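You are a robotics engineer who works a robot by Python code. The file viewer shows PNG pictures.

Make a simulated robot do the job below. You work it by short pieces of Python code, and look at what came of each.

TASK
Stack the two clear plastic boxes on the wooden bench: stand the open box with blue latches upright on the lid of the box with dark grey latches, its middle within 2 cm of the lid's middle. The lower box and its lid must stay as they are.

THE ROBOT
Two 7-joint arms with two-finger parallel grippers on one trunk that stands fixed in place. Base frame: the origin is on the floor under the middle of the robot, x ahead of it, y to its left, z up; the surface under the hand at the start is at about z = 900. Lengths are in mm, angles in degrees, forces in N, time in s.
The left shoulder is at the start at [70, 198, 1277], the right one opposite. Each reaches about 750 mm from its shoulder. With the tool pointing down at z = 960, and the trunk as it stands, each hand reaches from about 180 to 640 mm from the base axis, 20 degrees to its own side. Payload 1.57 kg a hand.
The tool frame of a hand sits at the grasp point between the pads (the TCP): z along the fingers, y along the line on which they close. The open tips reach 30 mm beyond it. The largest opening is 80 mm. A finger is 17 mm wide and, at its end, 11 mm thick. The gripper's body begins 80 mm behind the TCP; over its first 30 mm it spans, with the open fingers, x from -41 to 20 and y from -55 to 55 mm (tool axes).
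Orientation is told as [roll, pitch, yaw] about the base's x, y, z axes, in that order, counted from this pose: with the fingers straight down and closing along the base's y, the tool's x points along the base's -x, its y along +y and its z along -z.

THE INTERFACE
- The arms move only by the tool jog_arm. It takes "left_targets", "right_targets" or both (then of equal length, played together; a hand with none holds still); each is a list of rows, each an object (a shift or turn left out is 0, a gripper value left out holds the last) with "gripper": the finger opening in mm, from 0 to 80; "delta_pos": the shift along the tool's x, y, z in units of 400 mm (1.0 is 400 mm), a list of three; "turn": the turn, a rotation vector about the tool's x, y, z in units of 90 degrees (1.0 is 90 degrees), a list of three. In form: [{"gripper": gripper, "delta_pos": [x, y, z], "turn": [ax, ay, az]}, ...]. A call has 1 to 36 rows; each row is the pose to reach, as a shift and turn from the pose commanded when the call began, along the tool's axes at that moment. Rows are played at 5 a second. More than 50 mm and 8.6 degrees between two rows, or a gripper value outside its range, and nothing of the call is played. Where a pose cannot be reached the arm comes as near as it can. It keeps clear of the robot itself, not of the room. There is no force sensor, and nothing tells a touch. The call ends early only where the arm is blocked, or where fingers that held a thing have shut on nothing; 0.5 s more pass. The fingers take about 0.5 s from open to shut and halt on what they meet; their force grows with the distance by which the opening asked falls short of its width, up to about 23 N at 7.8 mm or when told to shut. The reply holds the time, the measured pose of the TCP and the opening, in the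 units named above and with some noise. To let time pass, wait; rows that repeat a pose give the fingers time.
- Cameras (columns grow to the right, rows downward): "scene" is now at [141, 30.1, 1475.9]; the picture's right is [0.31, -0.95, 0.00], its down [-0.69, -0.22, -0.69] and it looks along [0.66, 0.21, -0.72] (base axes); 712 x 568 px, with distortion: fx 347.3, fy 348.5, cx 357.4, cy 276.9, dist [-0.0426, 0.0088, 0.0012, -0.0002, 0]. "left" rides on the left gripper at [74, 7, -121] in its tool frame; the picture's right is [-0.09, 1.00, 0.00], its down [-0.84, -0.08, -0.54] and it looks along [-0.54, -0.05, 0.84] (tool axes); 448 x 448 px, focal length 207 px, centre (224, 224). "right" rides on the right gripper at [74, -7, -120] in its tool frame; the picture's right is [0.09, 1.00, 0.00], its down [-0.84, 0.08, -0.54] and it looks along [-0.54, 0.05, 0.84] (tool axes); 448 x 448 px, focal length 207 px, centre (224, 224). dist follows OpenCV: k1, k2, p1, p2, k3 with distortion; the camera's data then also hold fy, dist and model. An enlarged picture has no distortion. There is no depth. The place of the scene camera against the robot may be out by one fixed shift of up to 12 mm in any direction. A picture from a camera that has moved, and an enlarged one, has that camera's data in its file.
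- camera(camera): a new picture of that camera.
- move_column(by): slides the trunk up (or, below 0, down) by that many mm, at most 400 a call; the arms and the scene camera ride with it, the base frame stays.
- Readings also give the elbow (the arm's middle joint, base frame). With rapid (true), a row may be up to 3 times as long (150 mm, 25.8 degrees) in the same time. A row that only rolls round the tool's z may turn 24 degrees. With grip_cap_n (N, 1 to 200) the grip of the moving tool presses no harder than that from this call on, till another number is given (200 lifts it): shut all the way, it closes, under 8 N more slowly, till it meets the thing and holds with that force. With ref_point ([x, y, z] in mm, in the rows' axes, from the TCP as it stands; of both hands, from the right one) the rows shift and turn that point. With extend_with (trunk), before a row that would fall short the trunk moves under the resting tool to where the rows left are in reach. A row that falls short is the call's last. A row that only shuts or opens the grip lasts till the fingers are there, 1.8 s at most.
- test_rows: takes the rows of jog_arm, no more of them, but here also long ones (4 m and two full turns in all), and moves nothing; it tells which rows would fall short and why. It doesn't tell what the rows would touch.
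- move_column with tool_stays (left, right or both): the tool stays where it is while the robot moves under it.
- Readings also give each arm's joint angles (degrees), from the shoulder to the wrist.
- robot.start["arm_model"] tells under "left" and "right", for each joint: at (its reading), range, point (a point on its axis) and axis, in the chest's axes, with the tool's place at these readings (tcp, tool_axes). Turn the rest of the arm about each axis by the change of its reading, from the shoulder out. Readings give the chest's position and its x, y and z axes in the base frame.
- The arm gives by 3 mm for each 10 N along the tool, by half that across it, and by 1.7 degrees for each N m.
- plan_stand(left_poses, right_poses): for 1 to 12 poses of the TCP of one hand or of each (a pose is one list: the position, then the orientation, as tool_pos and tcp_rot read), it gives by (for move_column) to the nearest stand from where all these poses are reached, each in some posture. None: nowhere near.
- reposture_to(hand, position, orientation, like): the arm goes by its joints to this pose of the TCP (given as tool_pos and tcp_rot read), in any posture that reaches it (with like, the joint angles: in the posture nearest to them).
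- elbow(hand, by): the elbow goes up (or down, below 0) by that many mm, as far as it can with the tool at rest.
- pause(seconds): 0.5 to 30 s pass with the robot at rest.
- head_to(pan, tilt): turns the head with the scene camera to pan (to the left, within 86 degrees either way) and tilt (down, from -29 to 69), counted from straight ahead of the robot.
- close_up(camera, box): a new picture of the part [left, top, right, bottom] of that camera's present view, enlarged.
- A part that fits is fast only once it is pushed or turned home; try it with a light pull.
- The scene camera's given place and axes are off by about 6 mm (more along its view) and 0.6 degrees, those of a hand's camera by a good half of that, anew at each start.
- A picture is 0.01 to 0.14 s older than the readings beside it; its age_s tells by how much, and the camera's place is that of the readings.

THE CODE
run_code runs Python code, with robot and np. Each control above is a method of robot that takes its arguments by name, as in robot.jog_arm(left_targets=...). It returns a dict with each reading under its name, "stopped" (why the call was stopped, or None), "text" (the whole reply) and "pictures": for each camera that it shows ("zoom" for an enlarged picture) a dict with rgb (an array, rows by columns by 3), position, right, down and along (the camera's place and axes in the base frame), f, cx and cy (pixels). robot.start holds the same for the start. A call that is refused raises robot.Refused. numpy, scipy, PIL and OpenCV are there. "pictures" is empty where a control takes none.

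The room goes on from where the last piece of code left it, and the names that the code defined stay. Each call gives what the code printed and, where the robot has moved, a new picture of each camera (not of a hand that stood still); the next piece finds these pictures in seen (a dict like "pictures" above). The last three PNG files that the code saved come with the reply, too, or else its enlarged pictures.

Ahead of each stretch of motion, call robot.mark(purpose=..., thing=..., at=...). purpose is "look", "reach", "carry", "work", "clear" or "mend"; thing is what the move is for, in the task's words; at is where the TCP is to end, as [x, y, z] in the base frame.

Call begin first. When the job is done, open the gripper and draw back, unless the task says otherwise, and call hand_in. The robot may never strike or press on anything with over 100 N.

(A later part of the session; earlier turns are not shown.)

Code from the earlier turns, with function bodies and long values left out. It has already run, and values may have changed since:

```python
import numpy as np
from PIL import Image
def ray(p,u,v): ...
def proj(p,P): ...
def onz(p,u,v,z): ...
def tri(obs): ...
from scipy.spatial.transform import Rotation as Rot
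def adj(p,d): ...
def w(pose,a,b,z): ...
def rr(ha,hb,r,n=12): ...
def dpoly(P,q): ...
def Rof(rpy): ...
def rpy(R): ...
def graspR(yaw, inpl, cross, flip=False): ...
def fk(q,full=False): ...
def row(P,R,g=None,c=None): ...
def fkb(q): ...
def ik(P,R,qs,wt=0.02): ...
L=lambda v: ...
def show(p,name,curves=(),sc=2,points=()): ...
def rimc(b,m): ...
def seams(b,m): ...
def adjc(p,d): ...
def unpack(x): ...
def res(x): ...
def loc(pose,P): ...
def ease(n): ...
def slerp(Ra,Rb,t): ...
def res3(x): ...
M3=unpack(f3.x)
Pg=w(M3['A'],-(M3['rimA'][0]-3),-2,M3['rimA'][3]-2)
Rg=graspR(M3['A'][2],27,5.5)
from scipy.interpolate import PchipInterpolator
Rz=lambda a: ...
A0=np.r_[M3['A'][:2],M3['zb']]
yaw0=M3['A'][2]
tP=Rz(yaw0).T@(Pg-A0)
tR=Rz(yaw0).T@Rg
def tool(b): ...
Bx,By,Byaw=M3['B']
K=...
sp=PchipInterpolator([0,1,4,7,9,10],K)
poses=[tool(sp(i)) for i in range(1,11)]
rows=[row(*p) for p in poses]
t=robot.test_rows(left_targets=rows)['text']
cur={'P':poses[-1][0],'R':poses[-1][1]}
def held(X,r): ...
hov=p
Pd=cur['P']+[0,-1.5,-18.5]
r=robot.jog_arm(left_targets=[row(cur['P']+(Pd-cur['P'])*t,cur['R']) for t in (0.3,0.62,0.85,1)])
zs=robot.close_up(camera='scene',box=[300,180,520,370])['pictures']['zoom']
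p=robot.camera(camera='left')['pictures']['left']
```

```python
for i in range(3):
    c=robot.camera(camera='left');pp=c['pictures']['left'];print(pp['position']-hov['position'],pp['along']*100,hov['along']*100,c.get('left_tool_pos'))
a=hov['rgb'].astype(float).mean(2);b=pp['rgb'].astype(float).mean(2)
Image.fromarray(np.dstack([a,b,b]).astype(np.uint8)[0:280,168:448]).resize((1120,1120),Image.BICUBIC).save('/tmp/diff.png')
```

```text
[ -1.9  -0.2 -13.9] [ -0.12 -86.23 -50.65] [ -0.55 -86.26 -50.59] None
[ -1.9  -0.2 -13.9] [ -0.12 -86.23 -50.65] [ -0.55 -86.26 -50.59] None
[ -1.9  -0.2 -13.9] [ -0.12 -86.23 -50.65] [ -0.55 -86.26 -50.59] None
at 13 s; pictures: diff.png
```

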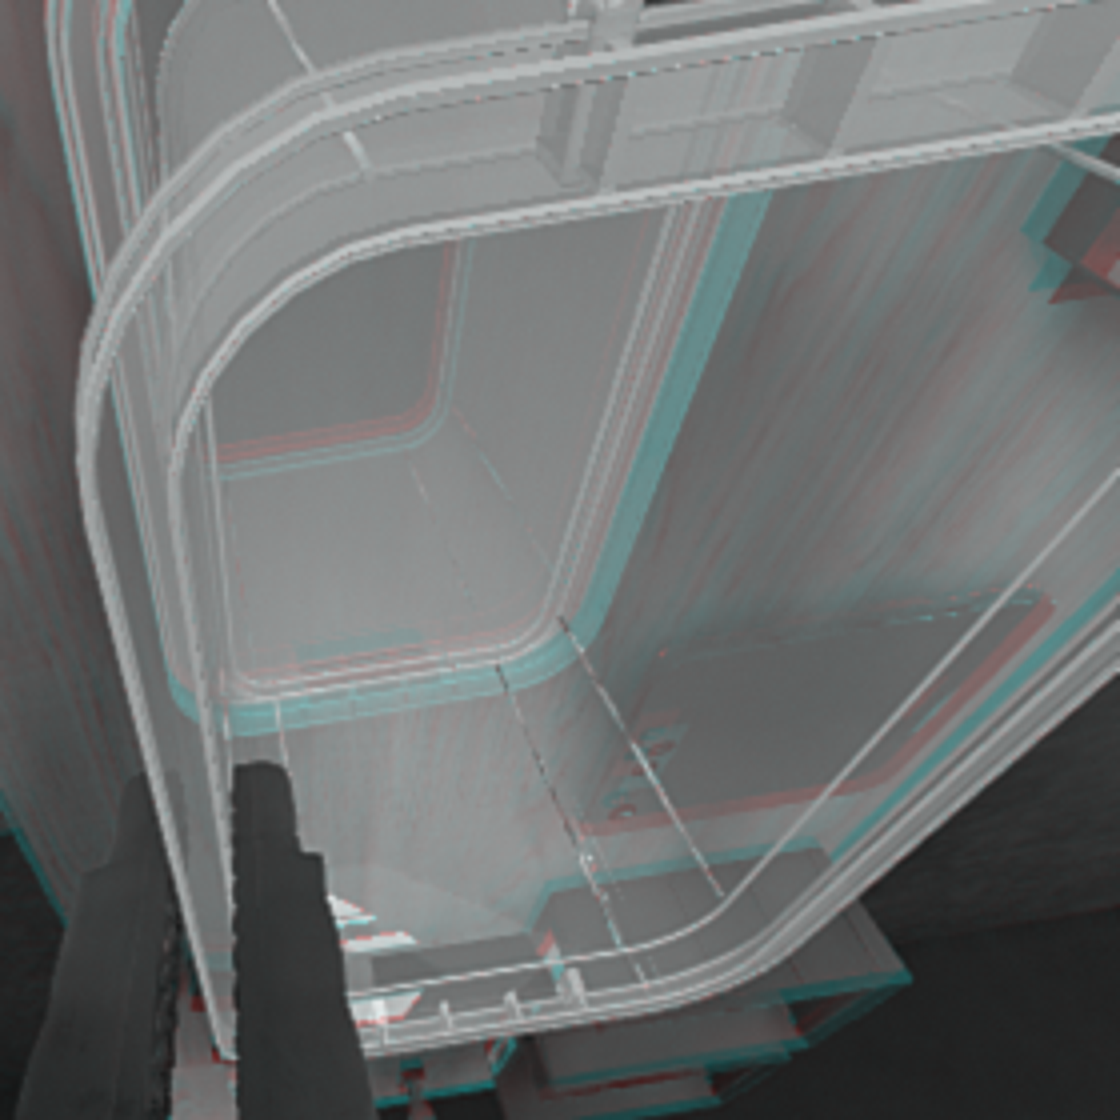

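```python
P0=cur['P'];Rc=cur['R'];up=-Rc[:,2]
K=np.array([P0+up*2,P0+up*12,P0+up*70,[450,150,1245],[436,215,1268],[433,228,1271]])
sp=PchipInterpolator([0,1,3,5,7,8],K)
rows=[row(P0+[0,0,1.5],Rc,30),row(P0+up*2,Rc,44)]+[row(sp(i),Rc,min(44+5*i,70)) for i in range(1,9)]
rows=[row(P0,Rc,44)]+rows[2:]
t=robot.test_rows(left_targets=rows)['text'];print(t)
assert 'every row' in t
robot.mark(purpose='clear',thing='open box with blue latches',at=L(K[-1]))
r=robot.jog_arm(left_targets=rows);print(r['text'],r['stopped']);cur['P']=K[-1]
zs=robot.close_up(camera='scene',box=[300,190,520,375])['pictures']['zoom']
p=robot.camera(camera='left')['pictures']['left']
Mt=dict(M3);Mt['A']=M3['B'];dz=np.array([0,0,M3['rimB'][3]-M3['zb']])
show(adjc(zs,M3['s']),'hs',[rimc('A',Mt)+dz,rimc('B',M3)],points=list(np.array(seams('A',Mt))+dz)+seams('B',M3)[:4])
show(adjc(p,M3['l']),'hl',[rimc('A',Mt)+dz,rimc('B',M3)],points=list(np.array(seams('A',Mt))+dz))
```

```text
every row is in reach
clock: 15.8
left_tool_pos: [431.2, 227.2, 1272.7]
left_tcp_rot: [6.2, -27.0, -92.8]
left_opening: 69.0
left_joint angles: [79.0, 63.9, -37.1, 107.0, 115.5, -108.5, -38.5]
left_elbow: [198.2, 415.3, 1275.5]
right_tool_pos: [387.6, -44.0, 1315.5]
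right_tcp_rot: [-0.2, 0.2, 0.0]
right_opening: 79.7
right_joint angles: [120.2, 27.1, -74.4, 98.4, 123.4, -112.5, 81.9]
right_elbow: [269.2, -290.8, 1403.2]
left joints allow a turn about the tool's z of: [130.0, -210.0]
trunk travel left (down, up): [-851.0, 89.0]
chest position: [3.1, 0.6, 1278.4]
chest axes: [[1.0, 0.0, -0.0024], [0.0, 1.0, -0.001], [0.0024, 0.001, 1.0]]
head pan, tilt: [18.1, 46.2] None
at 16 s; pictures: scene, left, hs.png, hl.png
```

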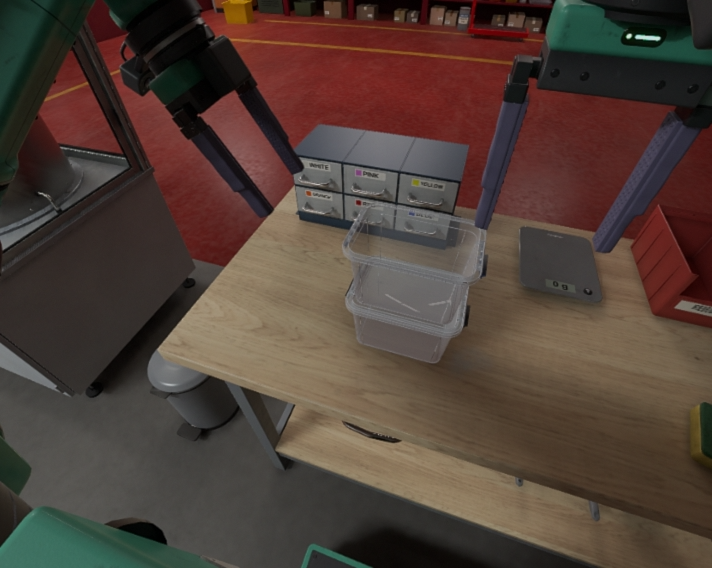

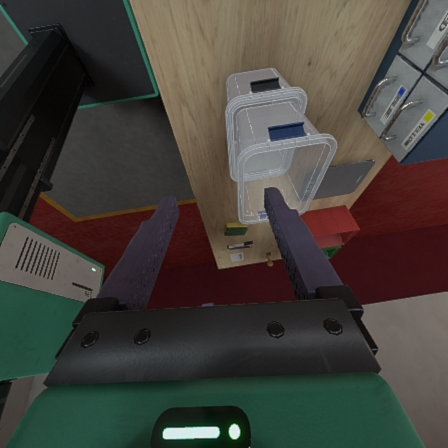

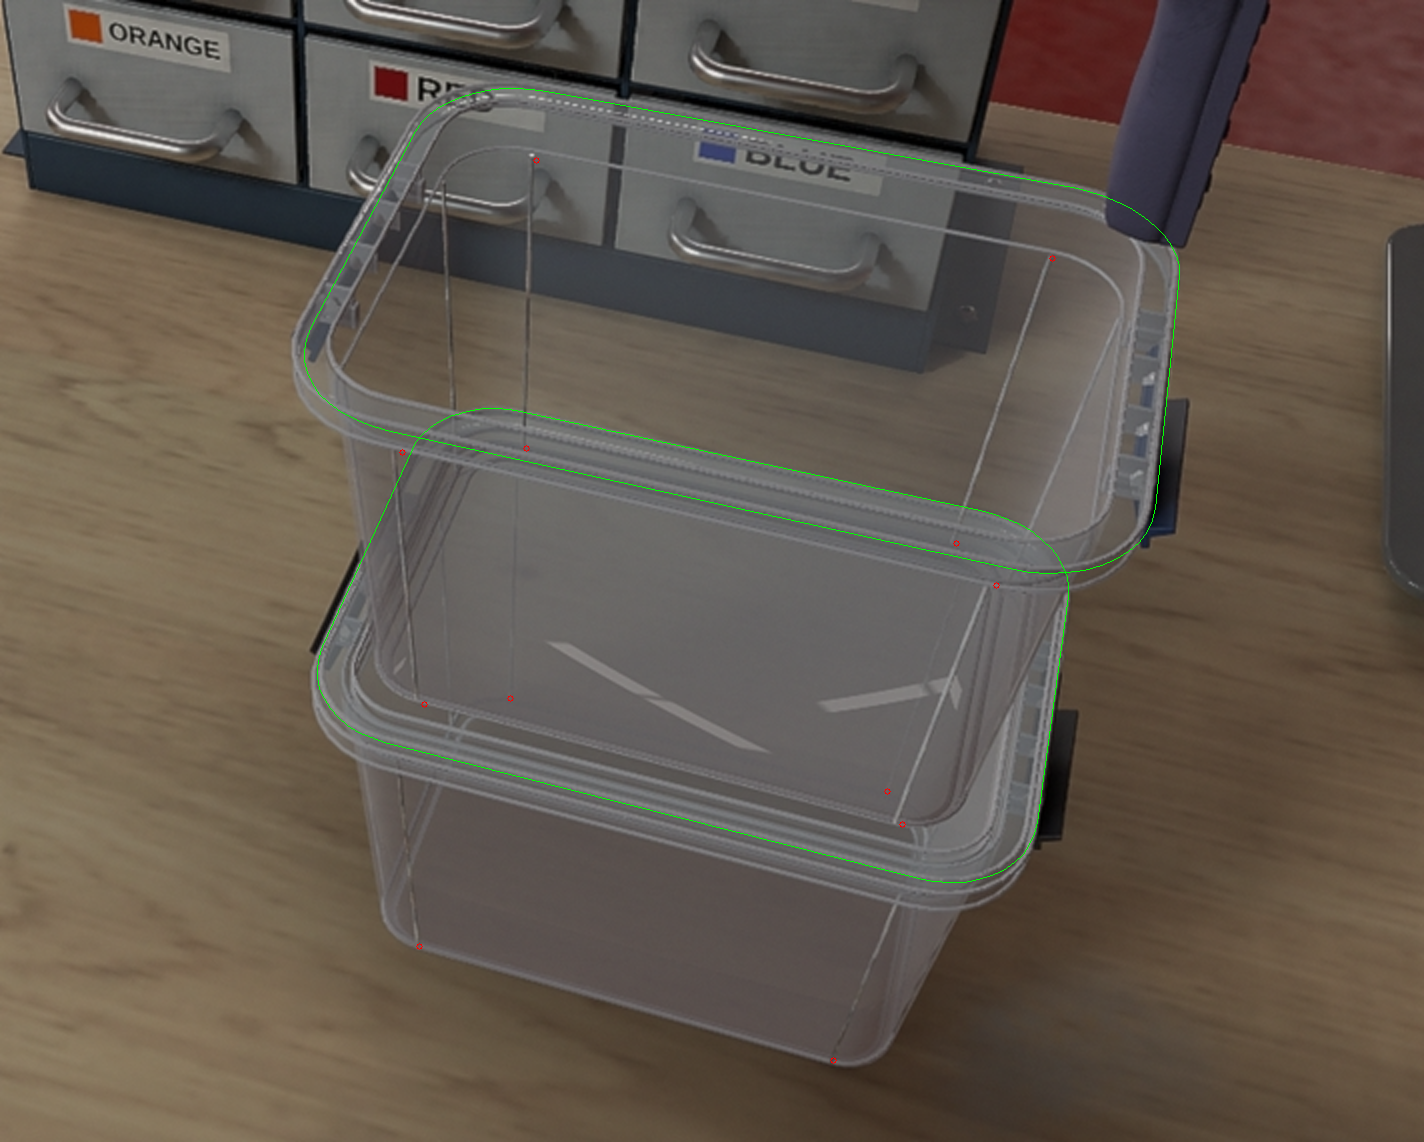

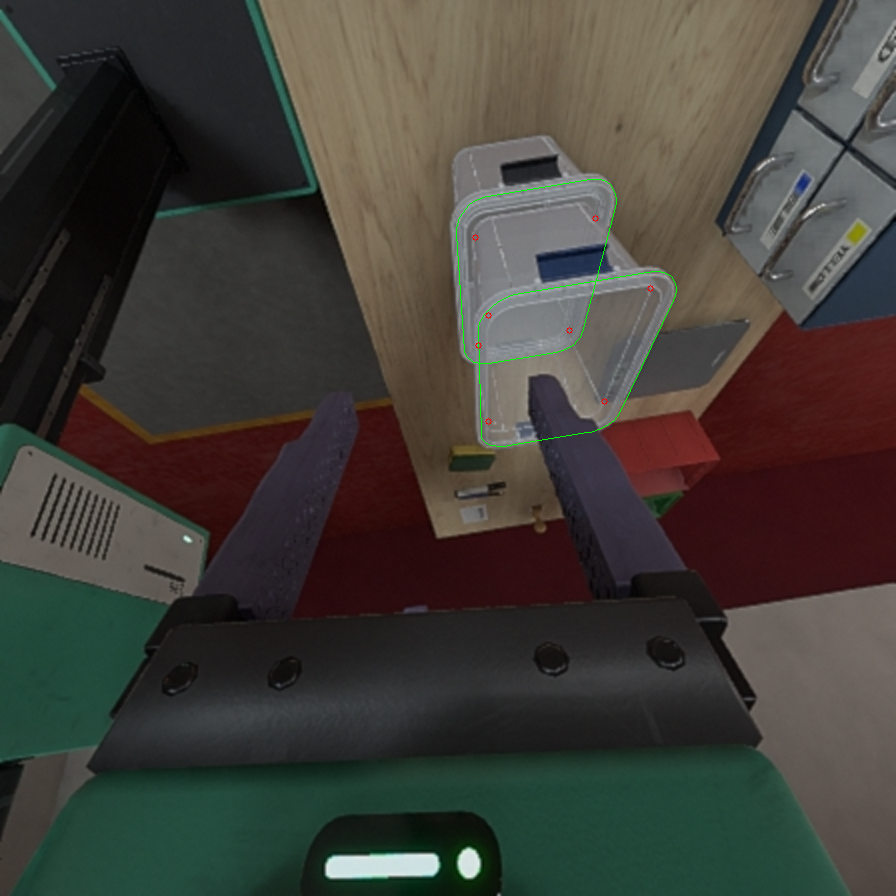

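Request:
hand_in()

```text
Handed in.
```

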